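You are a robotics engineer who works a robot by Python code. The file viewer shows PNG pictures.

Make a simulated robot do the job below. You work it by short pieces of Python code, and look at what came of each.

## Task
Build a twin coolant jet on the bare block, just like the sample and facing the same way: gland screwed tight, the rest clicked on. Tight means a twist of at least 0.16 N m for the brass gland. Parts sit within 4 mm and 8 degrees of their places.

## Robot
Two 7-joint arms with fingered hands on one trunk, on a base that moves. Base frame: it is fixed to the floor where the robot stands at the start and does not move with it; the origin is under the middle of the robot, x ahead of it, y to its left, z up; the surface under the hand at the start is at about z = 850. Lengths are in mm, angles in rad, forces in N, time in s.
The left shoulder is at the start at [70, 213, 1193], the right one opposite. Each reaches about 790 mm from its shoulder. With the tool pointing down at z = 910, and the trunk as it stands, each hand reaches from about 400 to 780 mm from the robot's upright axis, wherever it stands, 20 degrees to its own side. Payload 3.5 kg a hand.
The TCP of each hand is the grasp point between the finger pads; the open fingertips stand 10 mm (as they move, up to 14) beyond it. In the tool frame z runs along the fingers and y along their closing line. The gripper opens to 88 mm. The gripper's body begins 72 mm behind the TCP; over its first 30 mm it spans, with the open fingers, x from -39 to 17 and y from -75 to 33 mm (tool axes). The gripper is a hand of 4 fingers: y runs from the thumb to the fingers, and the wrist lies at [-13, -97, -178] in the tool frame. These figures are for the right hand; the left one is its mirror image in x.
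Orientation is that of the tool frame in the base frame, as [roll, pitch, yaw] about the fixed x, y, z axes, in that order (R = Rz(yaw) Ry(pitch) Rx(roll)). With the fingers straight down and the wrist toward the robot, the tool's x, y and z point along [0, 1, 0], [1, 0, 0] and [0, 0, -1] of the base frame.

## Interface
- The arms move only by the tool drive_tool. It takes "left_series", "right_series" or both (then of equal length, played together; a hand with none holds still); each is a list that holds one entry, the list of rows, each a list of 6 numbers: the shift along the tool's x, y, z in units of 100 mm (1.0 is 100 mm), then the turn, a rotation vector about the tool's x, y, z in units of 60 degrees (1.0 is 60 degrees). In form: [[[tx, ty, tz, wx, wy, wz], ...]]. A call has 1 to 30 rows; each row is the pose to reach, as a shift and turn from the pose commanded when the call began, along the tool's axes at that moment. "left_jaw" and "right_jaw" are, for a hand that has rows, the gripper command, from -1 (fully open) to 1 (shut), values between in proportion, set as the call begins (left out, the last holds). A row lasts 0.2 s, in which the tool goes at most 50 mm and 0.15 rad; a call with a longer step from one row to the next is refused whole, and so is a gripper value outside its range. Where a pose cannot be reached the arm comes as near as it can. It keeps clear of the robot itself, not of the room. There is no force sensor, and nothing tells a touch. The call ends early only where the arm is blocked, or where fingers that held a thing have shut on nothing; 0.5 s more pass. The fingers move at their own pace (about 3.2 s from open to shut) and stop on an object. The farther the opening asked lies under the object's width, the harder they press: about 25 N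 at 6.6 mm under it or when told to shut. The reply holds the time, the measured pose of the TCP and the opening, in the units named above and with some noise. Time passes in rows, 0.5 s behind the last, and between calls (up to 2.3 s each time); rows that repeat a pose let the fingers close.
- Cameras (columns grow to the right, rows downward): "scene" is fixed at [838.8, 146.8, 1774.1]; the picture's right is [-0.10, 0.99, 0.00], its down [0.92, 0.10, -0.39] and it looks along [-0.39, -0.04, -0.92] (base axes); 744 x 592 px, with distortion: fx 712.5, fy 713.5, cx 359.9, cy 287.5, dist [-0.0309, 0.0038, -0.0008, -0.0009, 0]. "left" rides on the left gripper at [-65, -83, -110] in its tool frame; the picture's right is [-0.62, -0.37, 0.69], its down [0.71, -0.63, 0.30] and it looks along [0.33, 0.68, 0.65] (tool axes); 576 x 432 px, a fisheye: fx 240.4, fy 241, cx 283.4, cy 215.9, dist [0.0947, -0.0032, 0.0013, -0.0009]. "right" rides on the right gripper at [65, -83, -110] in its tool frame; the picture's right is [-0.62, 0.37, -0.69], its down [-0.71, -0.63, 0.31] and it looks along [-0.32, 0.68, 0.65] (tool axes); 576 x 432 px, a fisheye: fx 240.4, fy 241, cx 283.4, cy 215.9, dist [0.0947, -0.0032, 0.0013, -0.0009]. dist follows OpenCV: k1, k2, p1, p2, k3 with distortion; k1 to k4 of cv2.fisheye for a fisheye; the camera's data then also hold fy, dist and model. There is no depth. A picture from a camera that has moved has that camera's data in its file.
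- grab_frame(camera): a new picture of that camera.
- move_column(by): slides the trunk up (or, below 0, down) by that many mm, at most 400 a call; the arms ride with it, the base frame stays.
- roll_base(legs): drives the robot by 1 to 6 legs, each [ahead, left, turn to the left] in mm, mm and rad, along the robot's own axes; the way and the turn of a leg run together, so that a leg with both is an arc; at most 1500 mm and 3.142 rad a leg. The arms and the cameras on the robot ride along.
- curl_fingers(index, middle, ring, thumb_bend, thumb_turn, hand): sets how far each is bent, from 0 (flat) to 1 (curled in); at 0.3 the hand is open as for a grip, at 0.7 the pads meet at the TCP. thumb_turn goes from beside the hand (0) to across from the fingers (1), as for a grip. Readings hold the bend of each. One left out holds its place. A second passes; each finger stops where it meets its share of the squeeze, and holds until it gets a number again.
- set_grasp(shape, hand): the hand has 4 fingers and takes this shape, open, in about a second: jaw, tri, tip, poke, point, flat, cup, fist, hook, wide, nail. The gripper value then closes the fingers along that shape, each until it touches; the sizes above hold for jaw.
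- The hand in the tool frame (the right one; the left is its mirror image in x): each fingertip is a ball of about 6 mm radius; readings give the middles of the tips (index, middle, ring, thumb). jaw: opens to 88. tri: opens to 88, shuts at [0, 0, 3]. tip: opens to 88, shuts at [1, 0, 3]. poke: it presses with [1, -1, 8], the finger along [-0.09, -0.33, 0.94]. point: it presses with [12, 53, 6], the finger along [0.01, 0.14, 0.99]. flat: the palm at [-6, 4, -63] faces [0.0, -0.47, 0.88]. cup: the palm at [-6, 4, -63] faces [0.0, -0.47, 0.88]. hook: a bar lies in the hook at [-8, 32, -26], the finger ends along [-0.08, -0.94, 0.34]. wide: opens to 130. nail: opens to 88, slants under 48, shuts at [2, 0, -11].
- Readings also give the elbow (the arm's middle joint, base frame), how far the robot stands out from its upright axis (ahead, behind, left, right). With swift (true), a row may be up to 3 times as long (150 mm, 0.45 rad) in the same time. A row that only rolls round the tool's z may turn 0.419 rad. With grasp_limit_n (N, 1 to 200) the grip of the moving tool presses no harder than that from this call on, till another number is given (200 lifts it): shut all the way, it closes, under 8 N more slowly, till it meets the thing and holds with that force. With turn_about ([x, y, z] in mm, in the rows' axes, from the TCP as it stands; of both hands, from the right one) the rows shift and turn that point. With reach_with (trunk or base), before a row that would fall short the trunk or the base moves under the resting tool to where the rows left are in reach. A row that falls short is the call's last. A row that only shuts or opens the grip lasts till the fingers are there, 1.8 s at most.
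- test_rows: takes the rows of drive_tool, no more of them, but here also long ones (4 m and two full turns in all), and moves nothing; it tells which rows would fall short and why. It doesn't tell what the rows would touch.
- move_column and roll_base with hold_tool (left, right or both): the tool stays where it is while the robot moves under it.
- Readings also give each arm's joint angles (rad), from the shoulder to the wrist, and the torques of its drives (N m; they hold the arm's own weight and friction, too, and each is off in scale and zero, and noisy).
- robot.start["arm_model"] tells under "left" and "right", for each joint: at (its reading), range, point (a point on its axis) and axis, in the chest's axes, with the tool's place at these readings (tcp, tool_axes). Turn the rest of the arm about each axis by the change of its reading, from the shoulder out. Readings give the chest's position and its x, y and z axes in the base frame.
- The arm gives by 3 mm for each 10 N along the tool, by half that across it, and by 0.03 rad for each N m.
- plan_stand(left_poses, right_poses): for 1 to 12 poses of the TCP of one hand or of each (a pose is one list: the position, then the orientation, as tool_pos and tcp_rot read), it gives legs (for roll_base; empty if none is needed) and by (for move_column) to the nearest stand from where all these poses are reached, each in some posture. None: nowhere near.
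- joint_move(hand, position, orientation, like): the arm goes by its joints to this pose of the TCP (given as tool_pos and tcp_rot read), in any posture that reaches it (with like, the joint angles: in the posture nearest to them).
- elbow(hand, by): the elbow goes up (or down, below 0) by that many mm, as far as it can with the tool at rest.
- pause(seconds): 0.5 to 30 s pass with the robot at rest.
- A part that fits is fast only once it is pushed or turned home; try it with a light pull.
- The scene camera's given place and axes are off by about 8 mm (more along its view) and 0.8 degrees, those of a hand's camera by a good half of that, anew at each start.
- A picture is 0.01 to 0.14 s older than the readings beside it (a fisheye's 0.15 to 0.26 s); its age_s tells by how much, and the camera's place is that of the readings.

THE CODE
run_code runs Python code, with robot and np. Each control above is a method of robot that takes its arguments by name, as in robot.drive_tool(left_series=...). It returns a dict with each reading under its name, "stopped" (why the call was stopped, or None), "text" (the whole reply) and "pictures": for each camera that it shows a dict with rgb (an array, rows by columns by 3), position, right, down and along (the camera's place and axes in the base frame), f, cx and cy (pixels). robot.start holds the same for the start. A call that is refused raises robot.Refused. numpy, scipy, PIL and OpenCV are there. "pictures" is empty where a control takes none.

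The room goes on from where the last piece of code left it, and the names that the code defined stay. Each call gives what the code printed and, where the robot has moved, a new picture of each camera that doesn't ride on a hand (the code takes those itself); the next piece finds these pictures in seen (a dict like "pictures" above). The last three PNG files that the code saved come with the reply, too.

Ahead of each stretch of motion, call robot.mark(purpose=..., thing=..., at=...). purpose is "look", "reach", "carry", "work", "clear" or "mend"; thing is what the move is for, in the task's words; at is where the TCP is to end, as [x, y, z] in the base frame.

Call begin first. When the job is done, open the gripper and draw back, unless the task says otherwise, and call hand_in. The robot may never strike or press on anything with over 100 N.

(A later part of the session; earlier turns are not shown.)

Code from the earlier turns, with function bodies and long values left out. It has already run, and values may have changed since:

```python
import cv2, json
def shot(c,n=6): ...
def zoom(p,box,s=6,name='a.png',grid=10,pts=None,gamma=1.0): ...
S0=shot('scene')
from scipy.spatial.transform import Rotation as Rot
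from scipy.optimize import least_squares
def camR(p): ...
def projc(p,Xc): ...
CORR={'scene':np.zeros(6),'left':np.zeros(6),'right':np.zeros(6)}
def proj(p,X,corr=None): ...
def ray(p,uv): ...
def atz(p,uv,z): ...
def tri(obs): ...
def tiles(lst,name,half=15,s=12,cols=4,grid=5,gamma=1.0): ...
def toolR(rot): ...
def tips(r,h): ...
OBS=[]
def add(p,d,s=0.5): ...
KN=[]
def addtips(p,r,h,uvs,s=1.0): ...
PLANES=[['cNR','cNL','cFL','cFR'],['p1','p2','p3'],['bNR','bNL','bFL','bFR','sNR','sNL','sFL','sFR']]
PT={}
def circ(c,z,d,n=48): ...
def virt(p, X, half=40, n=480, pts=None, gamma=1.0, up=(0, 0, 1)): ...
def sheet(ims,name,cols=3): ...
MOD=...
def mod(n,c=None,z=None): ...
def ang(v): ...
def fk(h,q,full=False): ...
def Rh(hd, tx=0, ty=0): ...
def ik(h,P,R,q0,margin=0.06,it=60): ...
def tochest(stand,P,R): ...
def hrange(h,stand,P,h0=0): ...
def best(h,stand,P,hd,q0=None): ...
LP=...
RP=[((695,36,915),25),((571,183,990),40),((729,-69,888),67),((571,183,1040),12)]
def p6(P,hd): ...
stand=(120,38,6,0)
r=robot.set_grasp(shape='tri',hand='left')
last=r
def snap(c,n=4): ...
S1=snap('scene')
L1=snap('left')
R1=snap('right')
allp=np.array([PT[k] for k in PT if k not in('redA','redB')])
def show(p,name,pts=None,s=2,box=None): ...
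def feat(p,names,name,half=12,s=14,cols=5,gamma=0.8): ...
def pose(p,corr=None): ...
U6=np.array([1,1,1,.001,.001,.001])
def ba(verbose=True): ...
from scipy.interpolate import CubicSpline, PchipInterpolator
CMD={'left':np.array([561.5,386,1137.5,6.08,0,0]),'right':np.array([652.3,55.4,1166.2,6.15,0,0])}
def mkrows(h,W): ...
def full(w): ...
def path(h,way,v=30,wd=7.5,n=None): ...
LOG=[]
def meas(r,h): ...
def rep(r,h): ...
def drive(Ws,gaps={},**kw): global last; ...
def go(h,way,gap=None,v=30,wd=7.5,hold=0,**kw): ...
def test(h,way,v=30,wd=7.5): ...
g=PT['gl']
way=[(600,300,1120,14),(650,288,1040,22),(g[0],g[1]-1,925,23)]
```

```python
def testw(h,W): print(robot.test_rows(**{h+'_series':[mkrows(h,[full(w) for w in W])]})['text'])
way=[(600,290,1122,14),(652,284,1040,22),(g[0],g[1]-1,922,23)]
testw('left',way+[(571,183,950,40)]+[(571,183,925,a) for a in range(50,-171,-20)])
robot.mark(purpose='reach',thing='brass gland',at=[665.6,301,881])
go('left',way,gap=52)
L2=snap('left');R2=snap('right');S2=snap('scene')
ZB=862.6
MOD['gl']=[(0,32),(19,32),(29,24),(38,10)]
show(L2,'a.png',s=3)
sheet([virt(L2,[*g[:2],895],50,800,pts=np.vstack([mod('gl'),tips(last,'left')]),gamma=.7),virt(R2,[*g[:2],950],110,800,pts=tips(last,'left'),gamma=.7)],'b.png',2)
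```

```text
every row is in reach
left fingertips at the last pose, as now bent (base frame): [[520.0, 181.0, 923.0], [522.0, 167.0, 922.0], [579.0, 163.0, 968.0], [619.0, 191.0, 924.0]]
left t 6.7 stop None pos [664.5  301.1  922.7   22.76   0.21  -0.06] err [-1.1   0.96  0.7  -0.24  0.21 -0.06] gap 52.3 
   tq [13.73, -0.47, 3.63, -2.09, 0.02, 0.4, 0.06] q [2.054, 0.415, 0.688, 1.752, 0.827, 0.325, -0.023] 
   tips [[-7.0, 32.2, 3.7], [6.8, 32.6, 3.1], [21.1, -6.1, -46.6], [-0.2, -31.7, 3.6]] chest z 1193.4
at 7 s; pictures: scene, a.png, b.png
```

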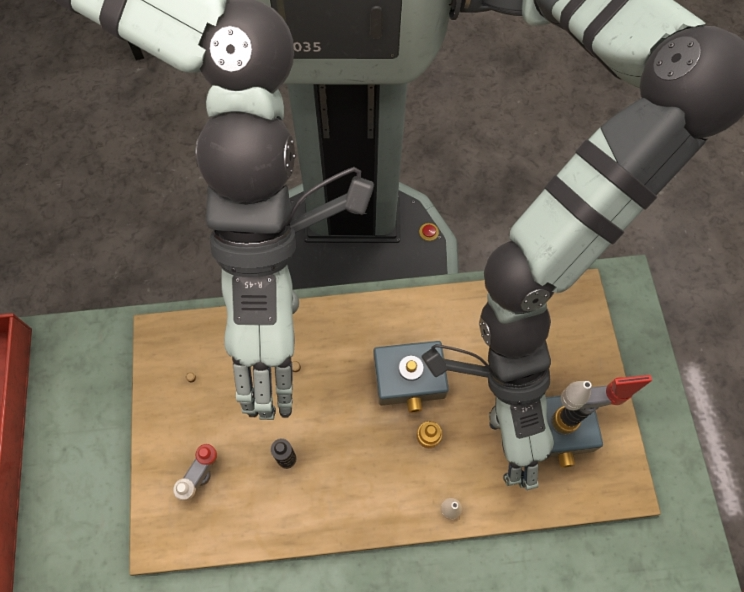

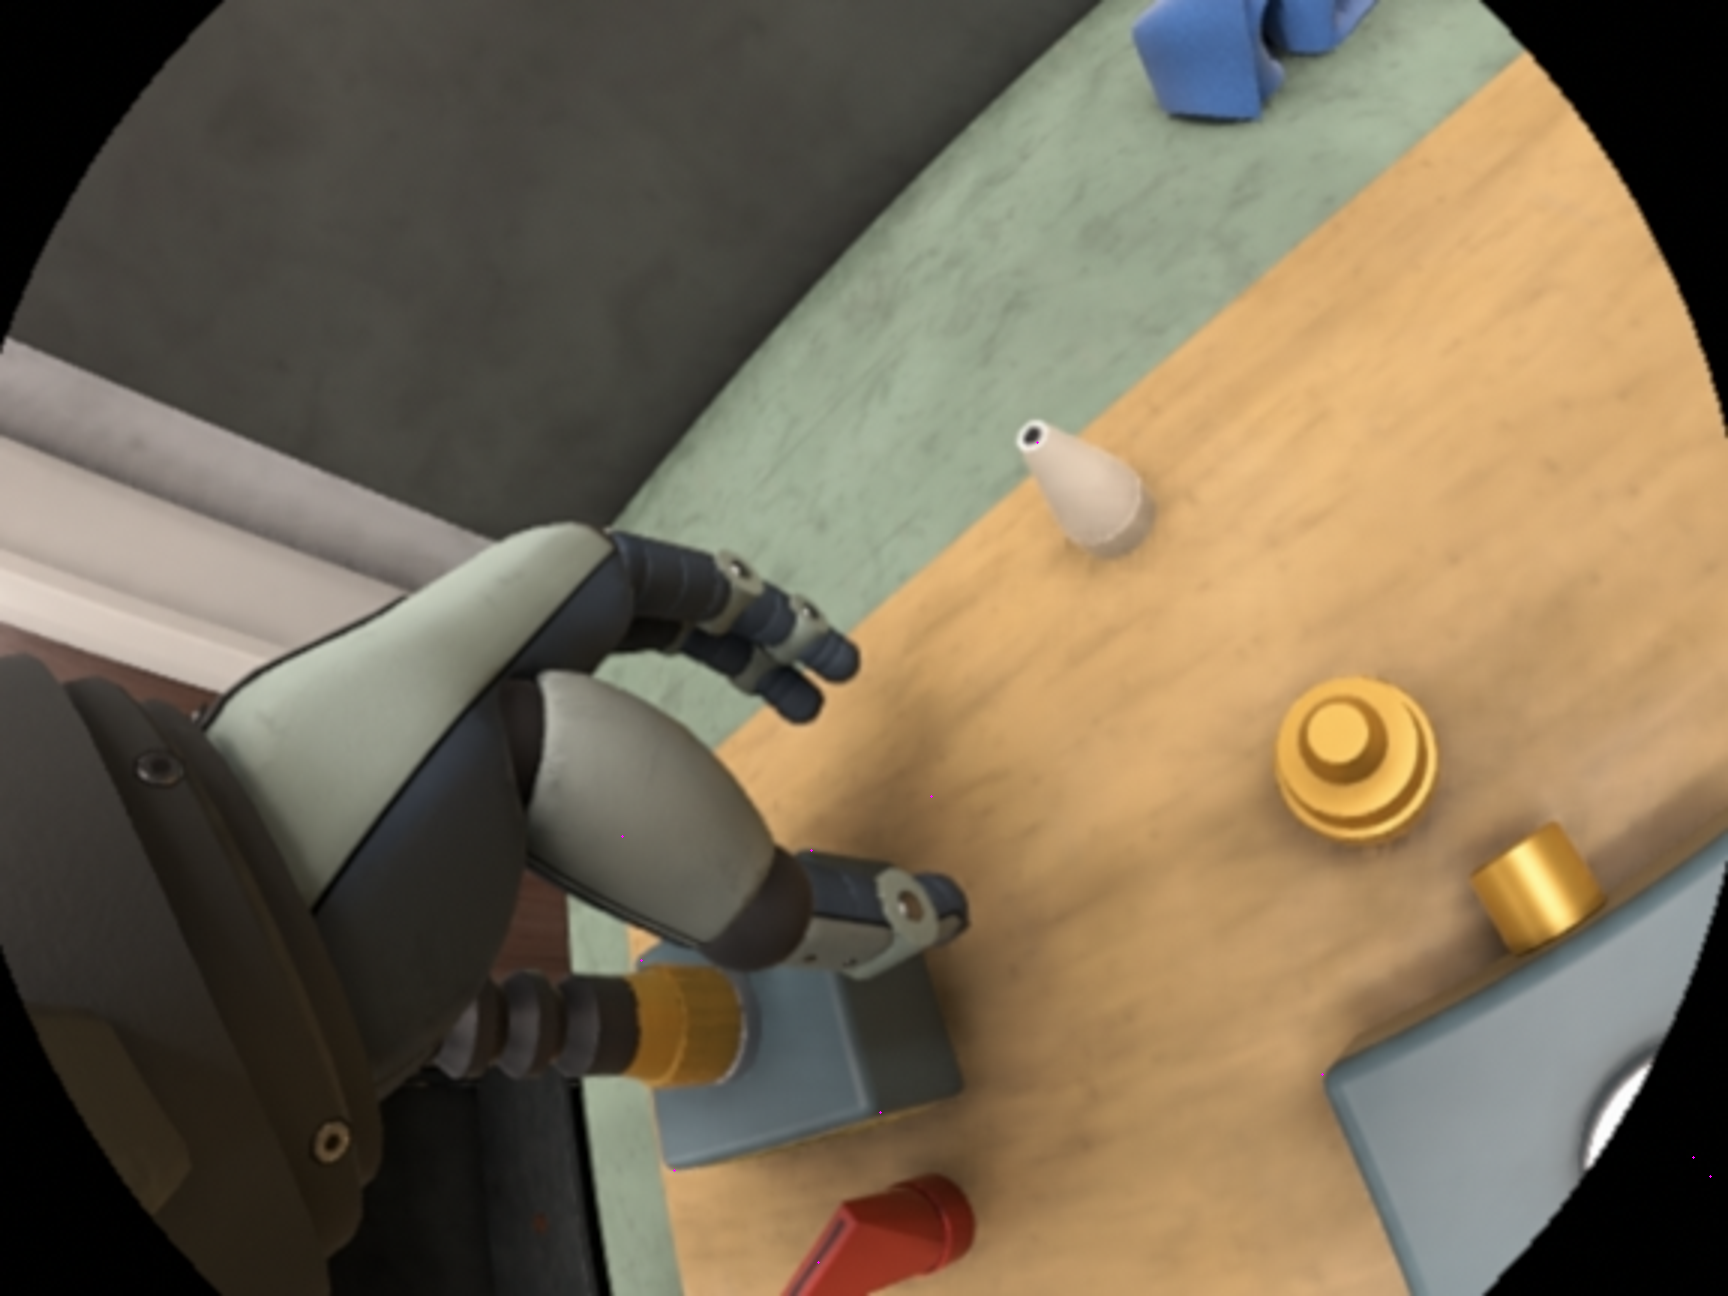

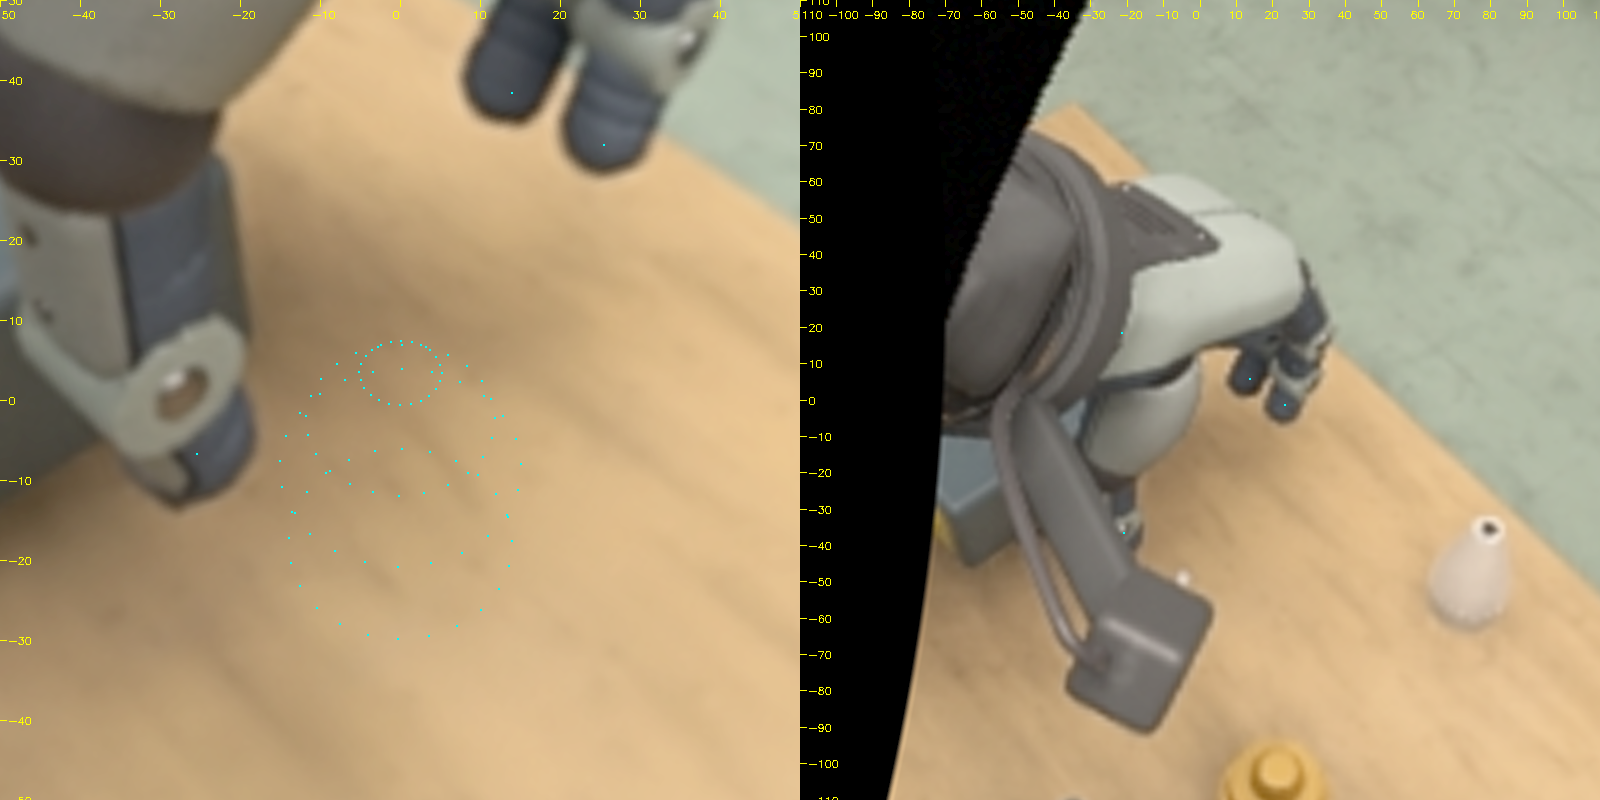

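```python
PT['gl2']=tri([(S2,(431,429.5)),(L2,(445.5,243))])[0]; print(PT['gl2'])
def feat2(lst,name,half=12,s=14,cols=5,gamma=0.8):
    tiles([(p,np.clip(proj(p,PT[n])[0],half,[p['rgb'].shape[1]-half,p['rgb'].shape[0]-half]),proj(p,PT[n])) for p,n in lst],name,half,s,cols,gamma=gamma)
    print([(p['cam'],n,tuple(proj(p,PT[n])[0].round(1).tolist())) for p,n in lst])
feat2([(S2,'gl2'),(L2,'gl2'),(R2,'gl2'),(L2,'wh'),(L2,'redtip'),(L2,'bFL'),(L2,'sNR'),(L2,'sNL'),(S2,'stud'),(S2,'wh'),(S2,'hose'),(S2,'yr'),(S2,'sw'),(R2,'wh'),(R2,'stud'),(R2,'hose')],'a.png',half=16,s=12,cols=4)
sheet([virt(p,[*PT['gl2'][:2],885],30,560,pts=mod('gl',PT['gl2']),gamma=.8) for p in (S2,L2,R2)]+[virt(L2,[619.5,376.5,940],60,560,gamma=.6,pts=np.vstack([circ((619.5,376.5),z,d) for z,d in[(907.5,32),(926.5,32),(937,24)]])),virt(L2,[*PT['redtip'][:2],885],40,560,gamma=.6)],'b.png')
```

```text
[646.802 213.81  903.758]
[('scene', 'gl2', (430.8, 429.5)), ('left', 'gl2', (445.4, 243.0)), ('right', 'gl2', (77.2, 206.3)), ('left', 'wh', (345.2, 146.3)), ('left', 'redtip', (272.2, 420.7)), ('left', 'bFL', (441.5, 357.3)), ('left', 'sNR', (293.2, 370.3)), ('left', 'sNL', (224.1, 389.9)), ('scene', 'stud', (411.1, 364.8)), ('scene', 'wh', (454.4, 504.7)), ('scene', 'hose', (279.7, 446.9)), ('scene', 'yr', (203.3, 452.0)), ('scene', 'sw', (587.0, 384.2)), ('right', 'wh', (114.0, 157.4)), ('right', 'stud', (43.5, 257.6)), ('right', 'hose', (190.1, 277.4))]
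at 7 s; pictures: a.png, b.png
```

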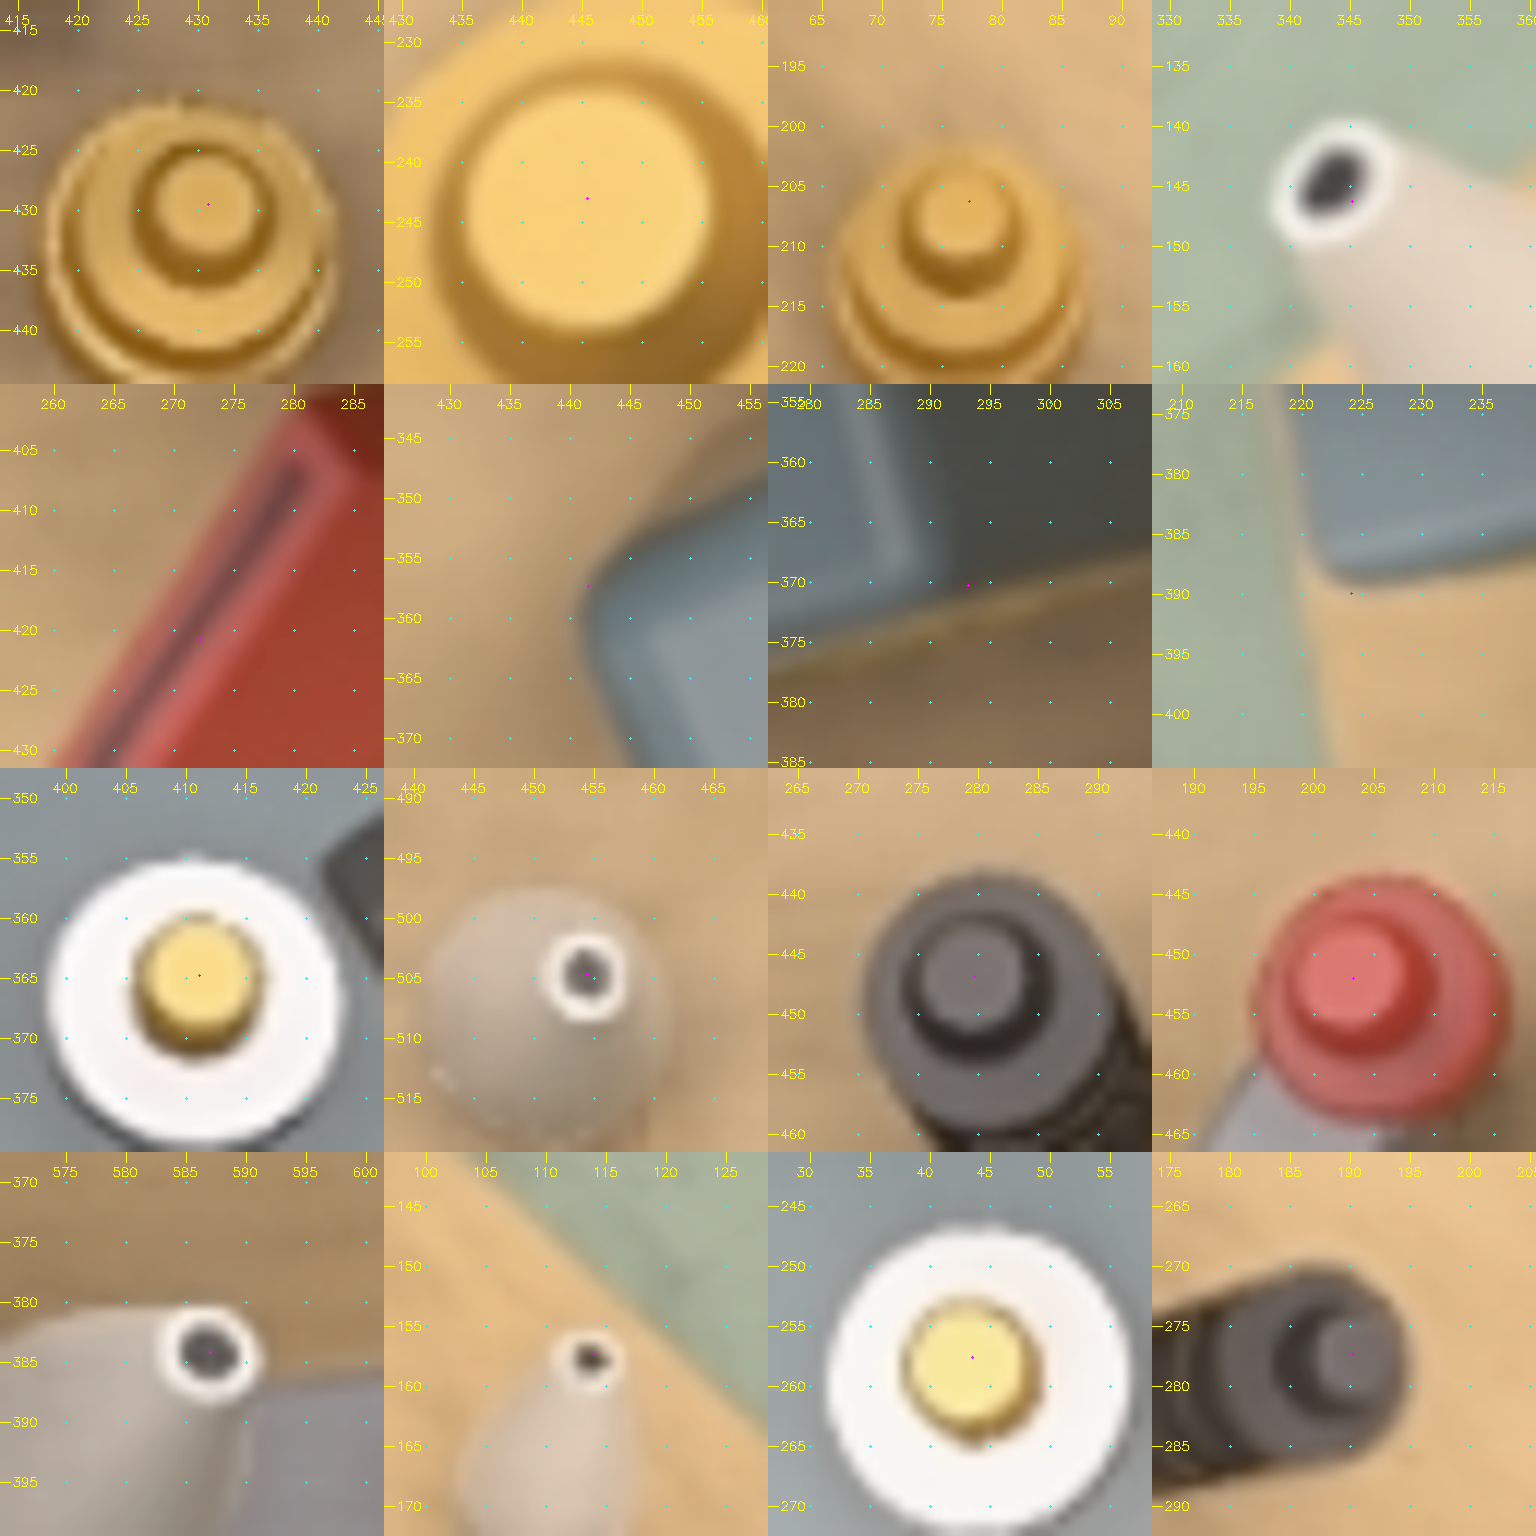

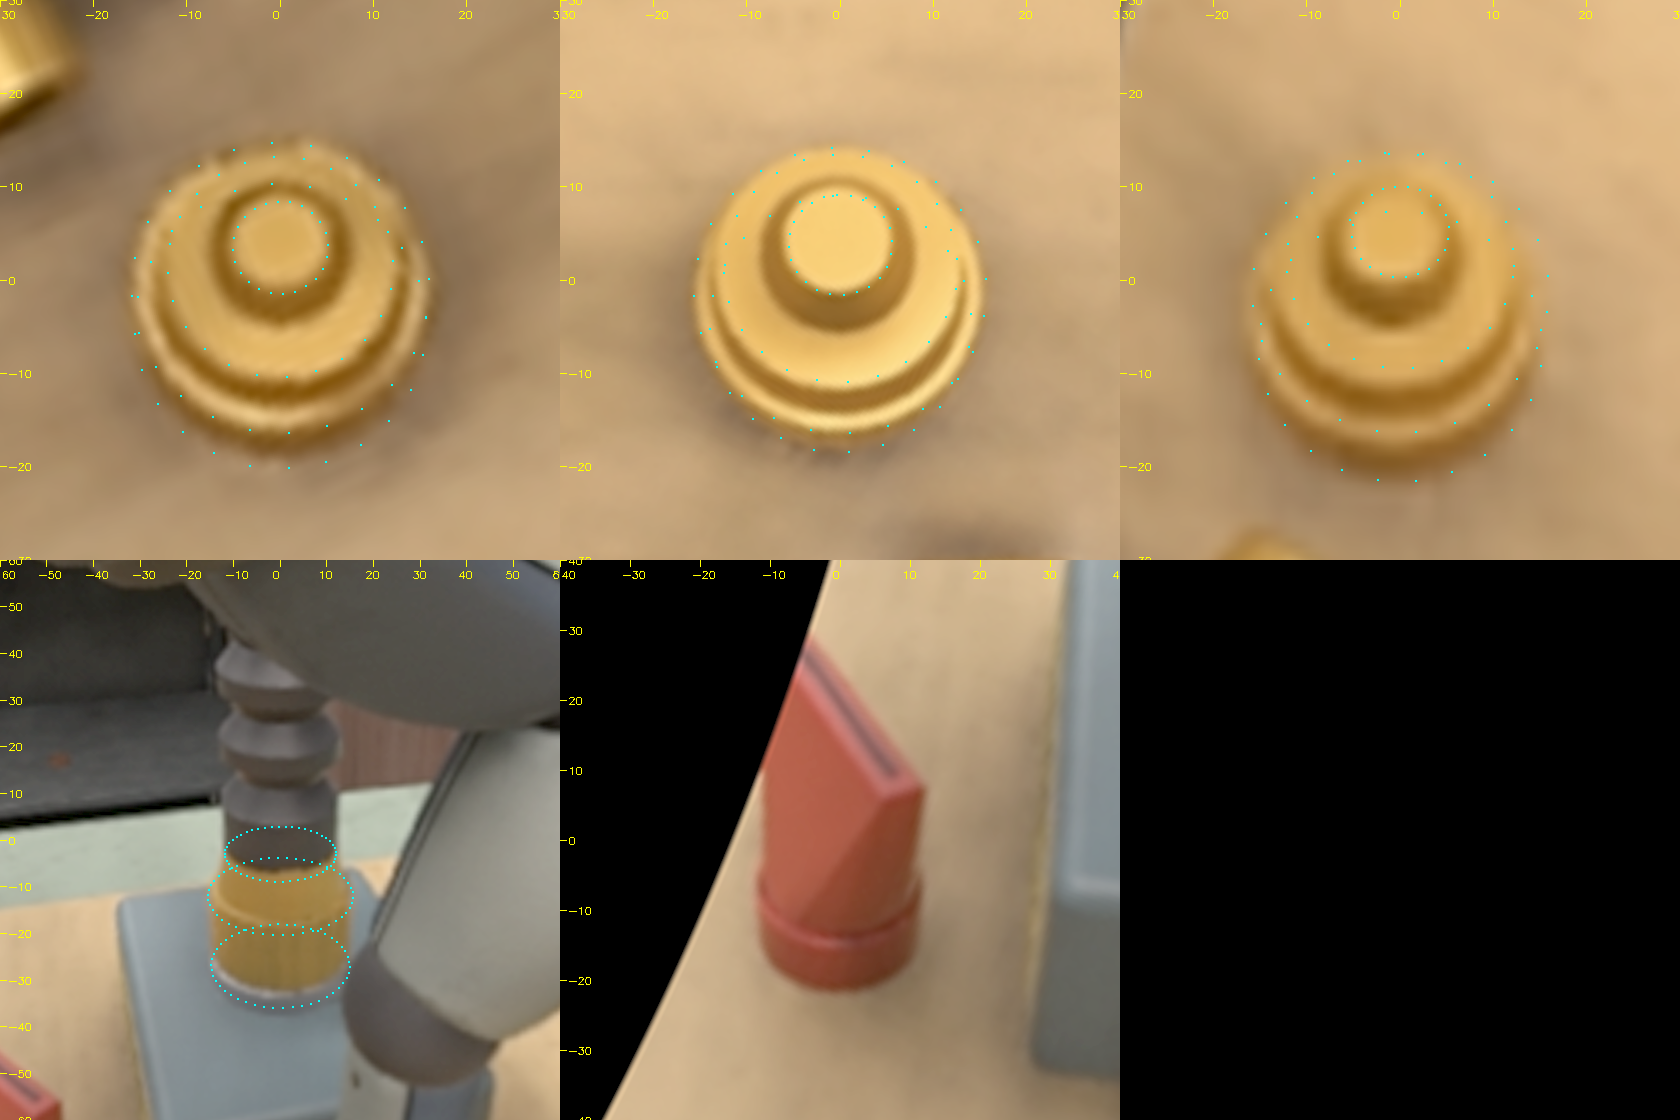

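```python
add(S2,dict(gl2=(430.6,429.5)),0.3); add(L2,dict(gl2=(445.3,243.7),wh=(343.5,144.6),redtip=(271.2,420)));add(R2,dict(gl2=(76.6,207.2),wh=(113.7,157.8),stud=(43.2,258.2),hose=(190.7,277.4)))
addtips(L2,last,'left',[(277.5,219.3),(265.5,232.8),None,(311.5,301)],1.2)
PLANES.append(['gl','gl2'])
ba(['stud','wash','gl','gl2','wh','hose','yr','yw','redtip','sw','cFL'])
g=PT['gl2']
robot.mark(purpose='reach',thing='brass gland',at=[float(g[0]),float(g[1]),879])
go('left',[(650,235,925,-12),(g[0],g[1],918,-20)],gap=48,v=22)
L3=snap('left');S3=snap('scene')
show(L3,'a.png',s=2)
ZB=PT['cFL'][2]
sheet([virt(L3,[*g[:2],895],50,800,pts=np.vstack([mod('gl',g),tips(last,'left')]),gamma=.7)],'b.png',1)
feat2([(L3,'gl2'),(L3,'wh'),(L3,'stud'),(L3,'hose'),(L3,'yr'),(L3,'yw')],'c.png',half=16,s=12,cols=3)
```

```text
scene [ 3.67  -2.21  -8.54   5.145 -7.159 -7.082] [2.4 2.6 1.4 3.4 3.  1.7]
left [ 2.611  0.431 -0.667 -4.049  3.112 -9.91 ] [0.5 0.5 0.8 2.3 2.2 2. ]
right [ 0.821  0.67  10.314  0.256  0.503  6.271] [0.7 0.7 0.9 2.8 2.7 1.9]
last picture shift [-0.028 -0.111  0.085  0.062  0.094  0.281]
cFL [712.5 508.9 863.2] [1.1 1.3 1.5] [(-0.1, 0.3), (0.0, 0.3), (0.0, 0.1), (-0.1, 0.2)]
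gl [665.8 300.9 901.1] [0.8 0.7 1.3] [(-0.3, 0.2), (-0.7, -0.1), (-0.2, -0.5), (0.2, 0.3), (-0.1, 0.6)]
gl2 [646.4 213.7 901.1] [0.7 0.6 1.4] [(0.1, -0.0), (-0.0, -0.0), (0.1, 0.3)]
hose [695.4  35.7 939.3] [0.9 0.6 1.3] [(-0.0, 0.1), (-0.2, 0.2), (1.1, 0.1), (-0.2, -0.3), (-0.5, 0.1), (-0.4, 0.1)]
redtip [562.  342.2 908.9] [0.7 0.8 1.1] [(-0.2, 0.1), (-0.0, 0.2), (-0.1, -0.0)]
stud [571.  181.7 917.6] [0.7 0.6 1.3] [(-0.1, -0.2), (0.3, -0.1), (-0.3, 0.1), (0.0, 0.0), (0.2, -0.4), (0.1, -0.2)]
sw [ 624.6  353.2 1087.9] [0.6 0.6 1. ] [(0.1, 0.0), (0.1, -0.0)]
wash [571.1 181.7 908. ] [0.8 0.7 1.5] [(-0.1, 0.1), (0.2, 0.0), (-0.1, -0.2)]
wh [734.3 247.8 909.7] [0.9 0.6 1.2] [(0.1, -0.1), (0.1, -0.1), (-0.2, -0.0), (0.1, -0.2), (0.2, -0.2), (0.2, 0.2), (0.2, -0.3)]
yr [706.9 -59.9 909.1] [1.1 0.9 1.6] [(0.3, 0.1), (-0.1, -0.1), (0.6, 0.4), (-0.3, -0.0)]
yw [751.3 -78.3 909.9] [1.2 0.9 1.6] [(0.2, 0.1), (0.1, 0.1), (0.4, -0.0), (0.0, 0.2)]
left t 8.4 stop None pos [644.4  215.1  919.8  -19.98   0.09   0.  ] err [-2.04  1.38  1.8   0.02  0.09  0.  ] gap 48.0 
   tq [12.83, -0.79, 4.31, -1.9, -0.52, 0.34, 0.07] q [2.063, 0.476, 0.661, 1.852, 0.387, 0.23, -0.754] 
   tips [[-6.4, 29.8, 3.7], [6.7, 30.0, 3.5], [21.5, -5.5, -46.7], [0.3, -30.5, 2.7]] chest z 1193.2
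[('left', 'gl2', (307.0, 262.7)), ('left', 'wh', (226.6, 245.3)), ('left', 'stud', (426.1, 275.6)), ('left', 'hose', (340.1, 25.0)), ('left', 'yr', (384.7, -9.9)), ('left', 'yw', (358.2, -9.9))]
at 8 s; pictures: scene, a.png, b.png, c.png
```

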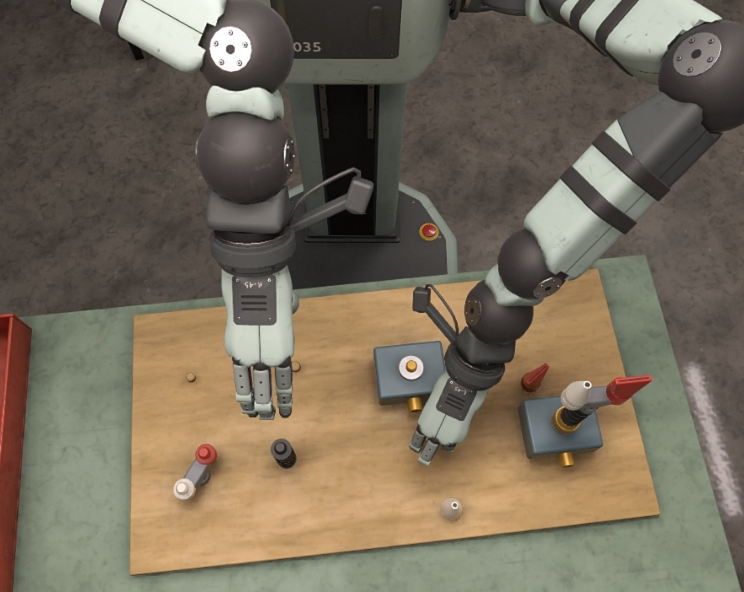

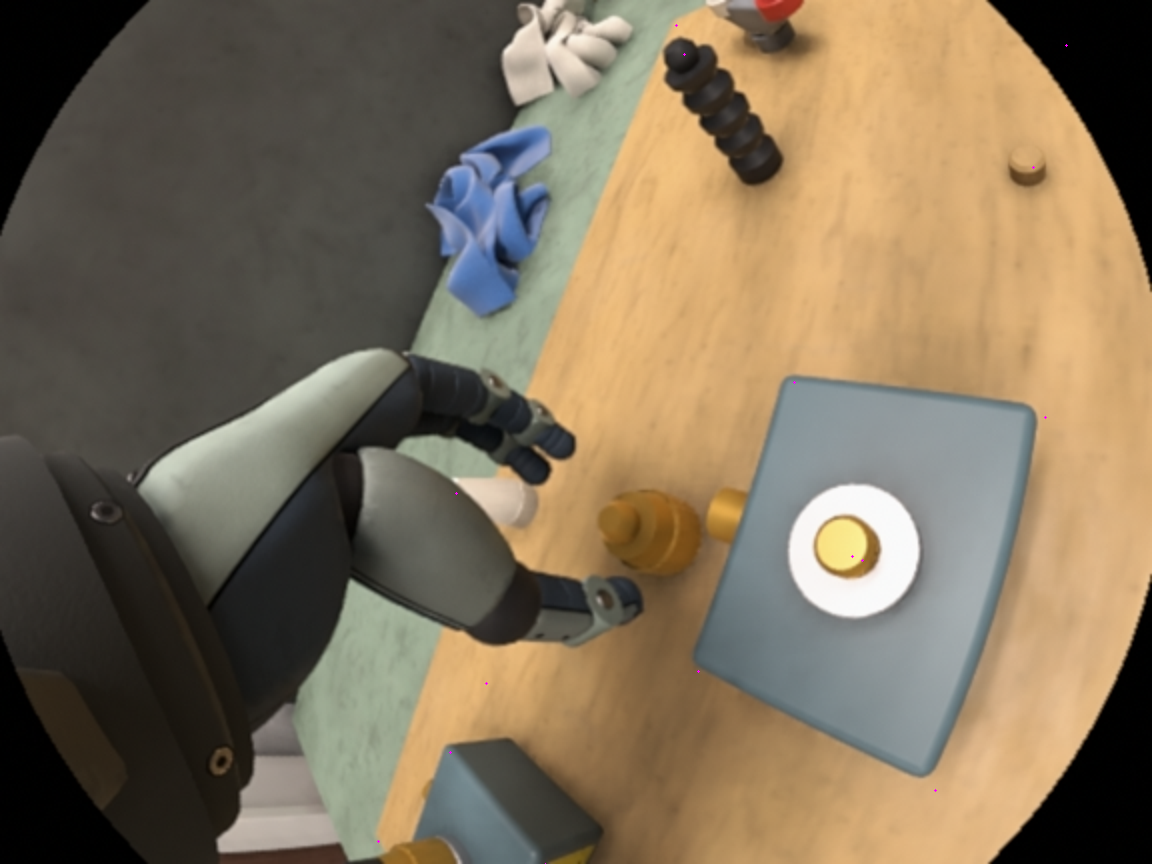

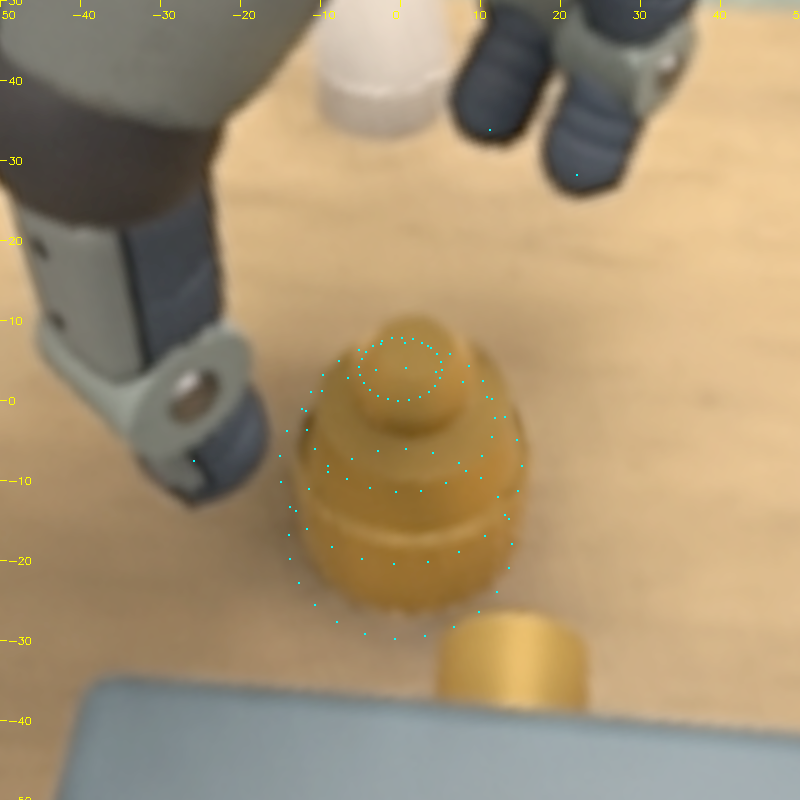

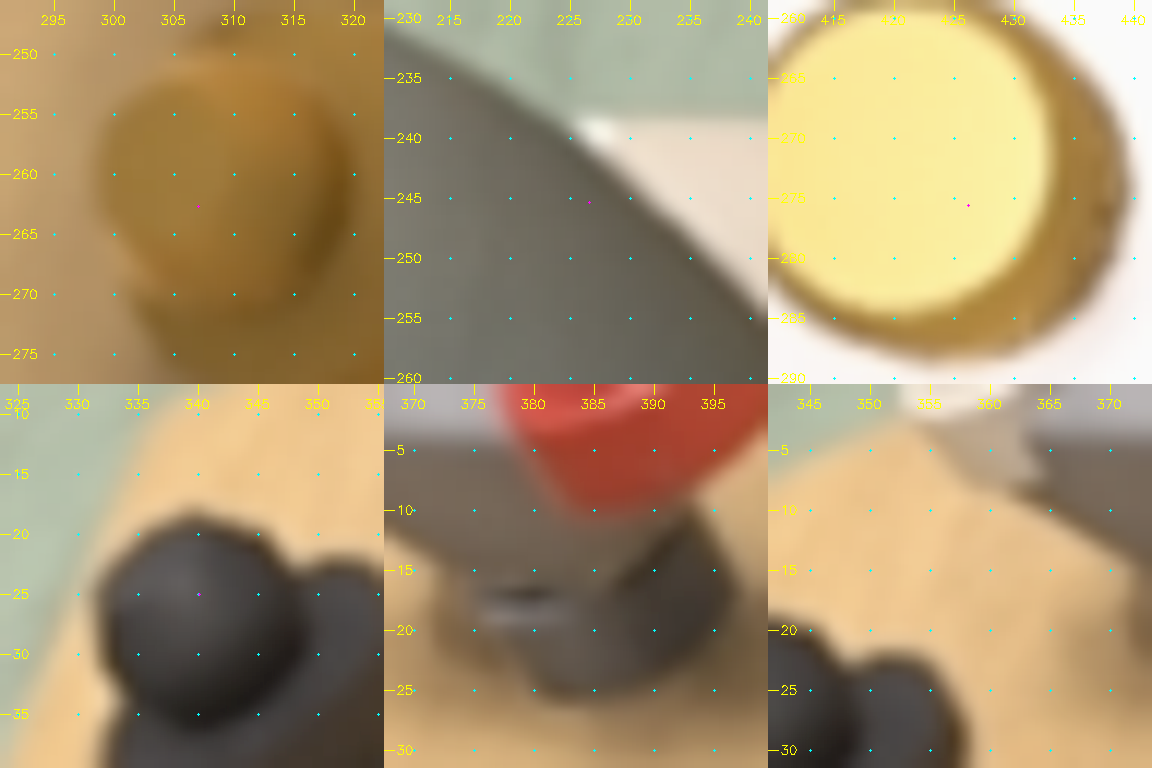

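```python
L3b=snap('left',1)
print(L3['position'],L3b['position'],L3['age_s'],L3b['age_s'],np.abs(L3b['rgb'].astype(int)-L3['rgb']).mean())
feat2([(L3,'gl2'),(L3,'stud'),(L3,'p1'),(L3b,'gl2'),(L3b,'stud'),(L3b,'p1')],'c.png',half=36,s=8,cols=3)
```

```text
[ 546.4  181.8 1031. ] [ 546.4  181.8 1031. ] 0.188 0.188 1.140981331447188
[('left', 'gl2', (307.0, 262.7)), ('left', 'stud', (426.1, 275.6)), ('left', 'p1', (515.6, 81.1)), ('left', 'gl2', (307.0, 262.7)), ('left', 'stud', (426.1, 275.6)), ('left', 'p1', (515.6, 81.1))]
at 8 s; pictures: c.png
```

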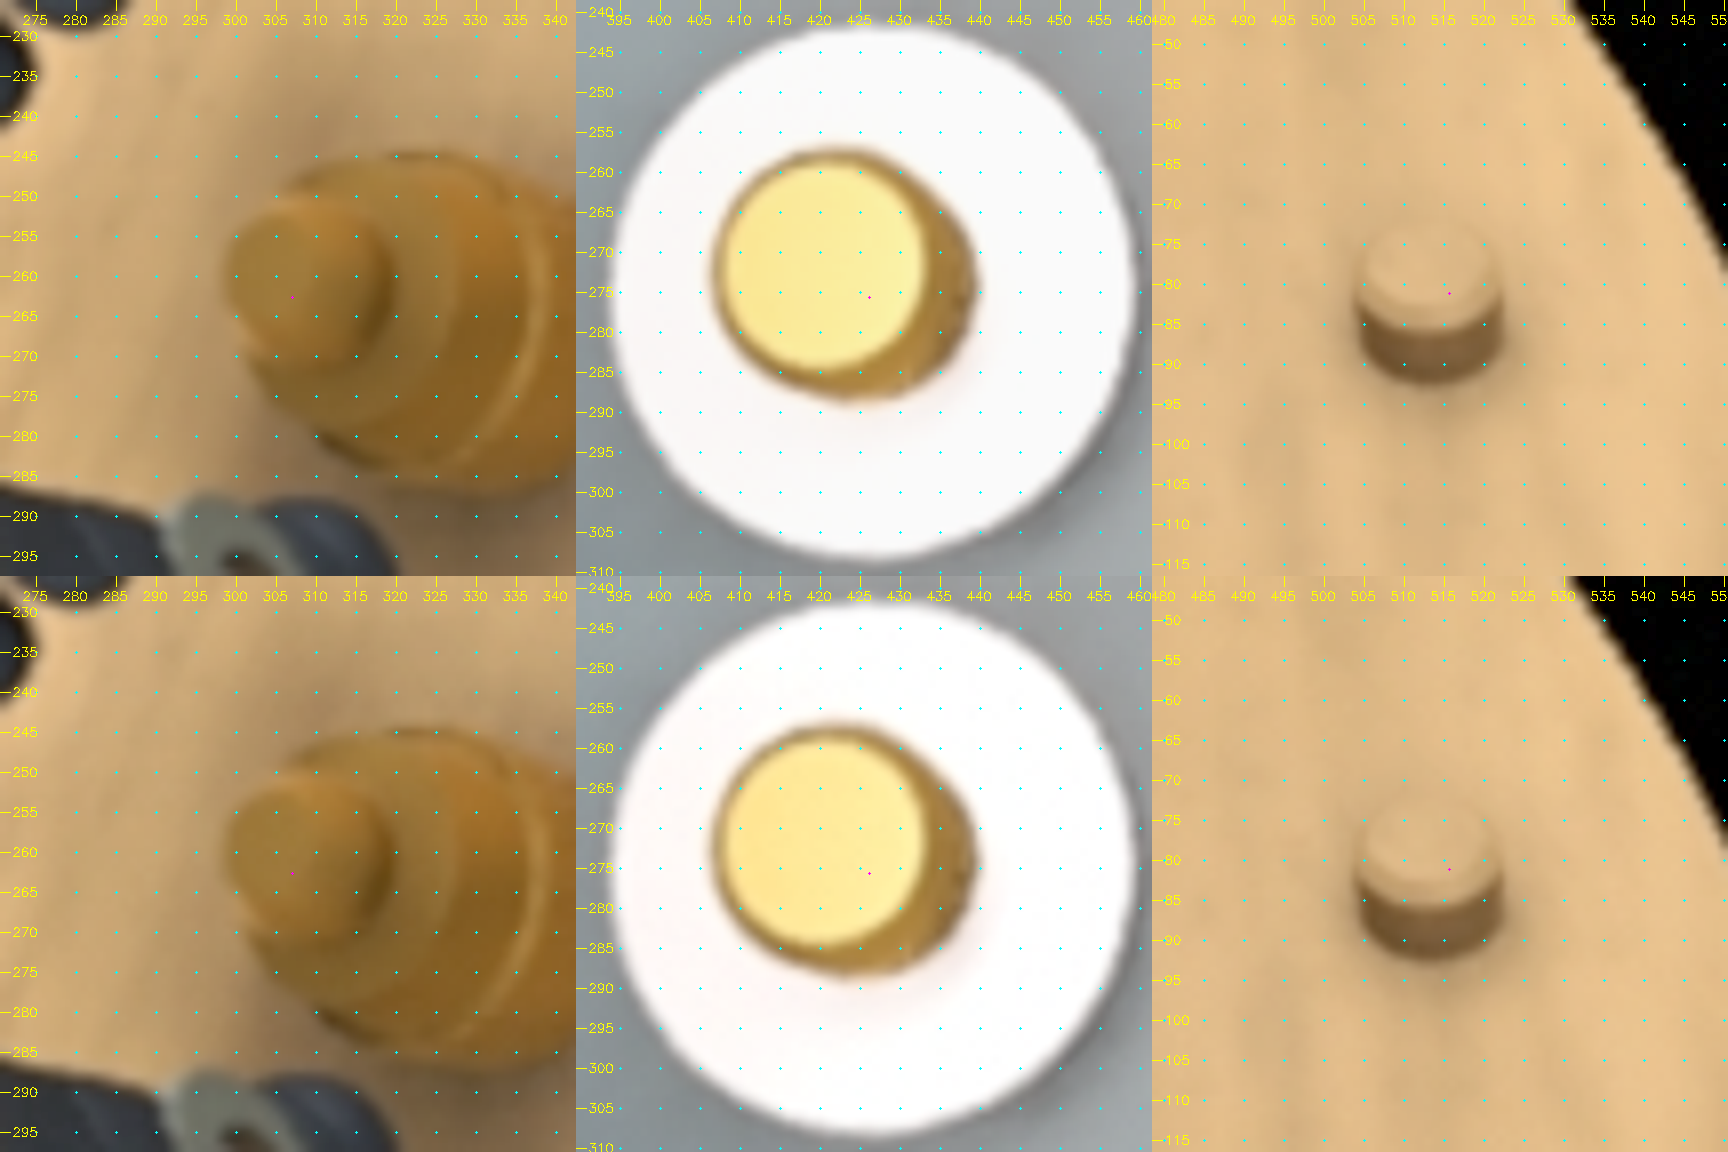

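```python
go('left',[(g[0]+1.3,g[1]-1.1,878.3,-20)],v=14,hold=2)
L4=snap('left');S4=snap('scene');R4=snap('right')
show(L4,'a.png',s=2)
sheet([virt(L4,[*g[:2],885],40,800,pts=np.vstack([mod('gl',g),tips(last,'left')]),gamma=.7),virt(R4,[*g[:2],885],50,800,pts=np.vstack([mod('gl',g),tips(last,'left')]),gamma=.7)],'b.png',2)
feat2([(L4,'gl2'),(L4,'stud'),(L4,'p1')],'c.png',half=45,s=6,cols=3)
```

```text
left t 9.5 stop None pos [647.   212.6  879.1  -19.87   0.09  -0.06] err [-0.74 -0.02  0.8   0.13  0.09 -0.06] gap 48.0 
   tq [12.88, -1.12, 4.0, -1.66, -0.65, 0.33, 0.02] q [1.951, 0.445, 0.637, 1.791, 0.314, 0.284, -0.789] 
   tips [[-6.4, 29.8, 3.7], [6.7, 30.0, 3.5], [21.5, -5.5, -46.7], [0.3, -30.5, 2.7]] chest z 1193.2
[('left', 'gl2', (258.5, 255.0)), ('left', 'stud', (391.6, 271.1)), ('left', 'p1', (512.7, 36.2))]
at 10 s; pictures: scene, a.png, b.png, c.png
```

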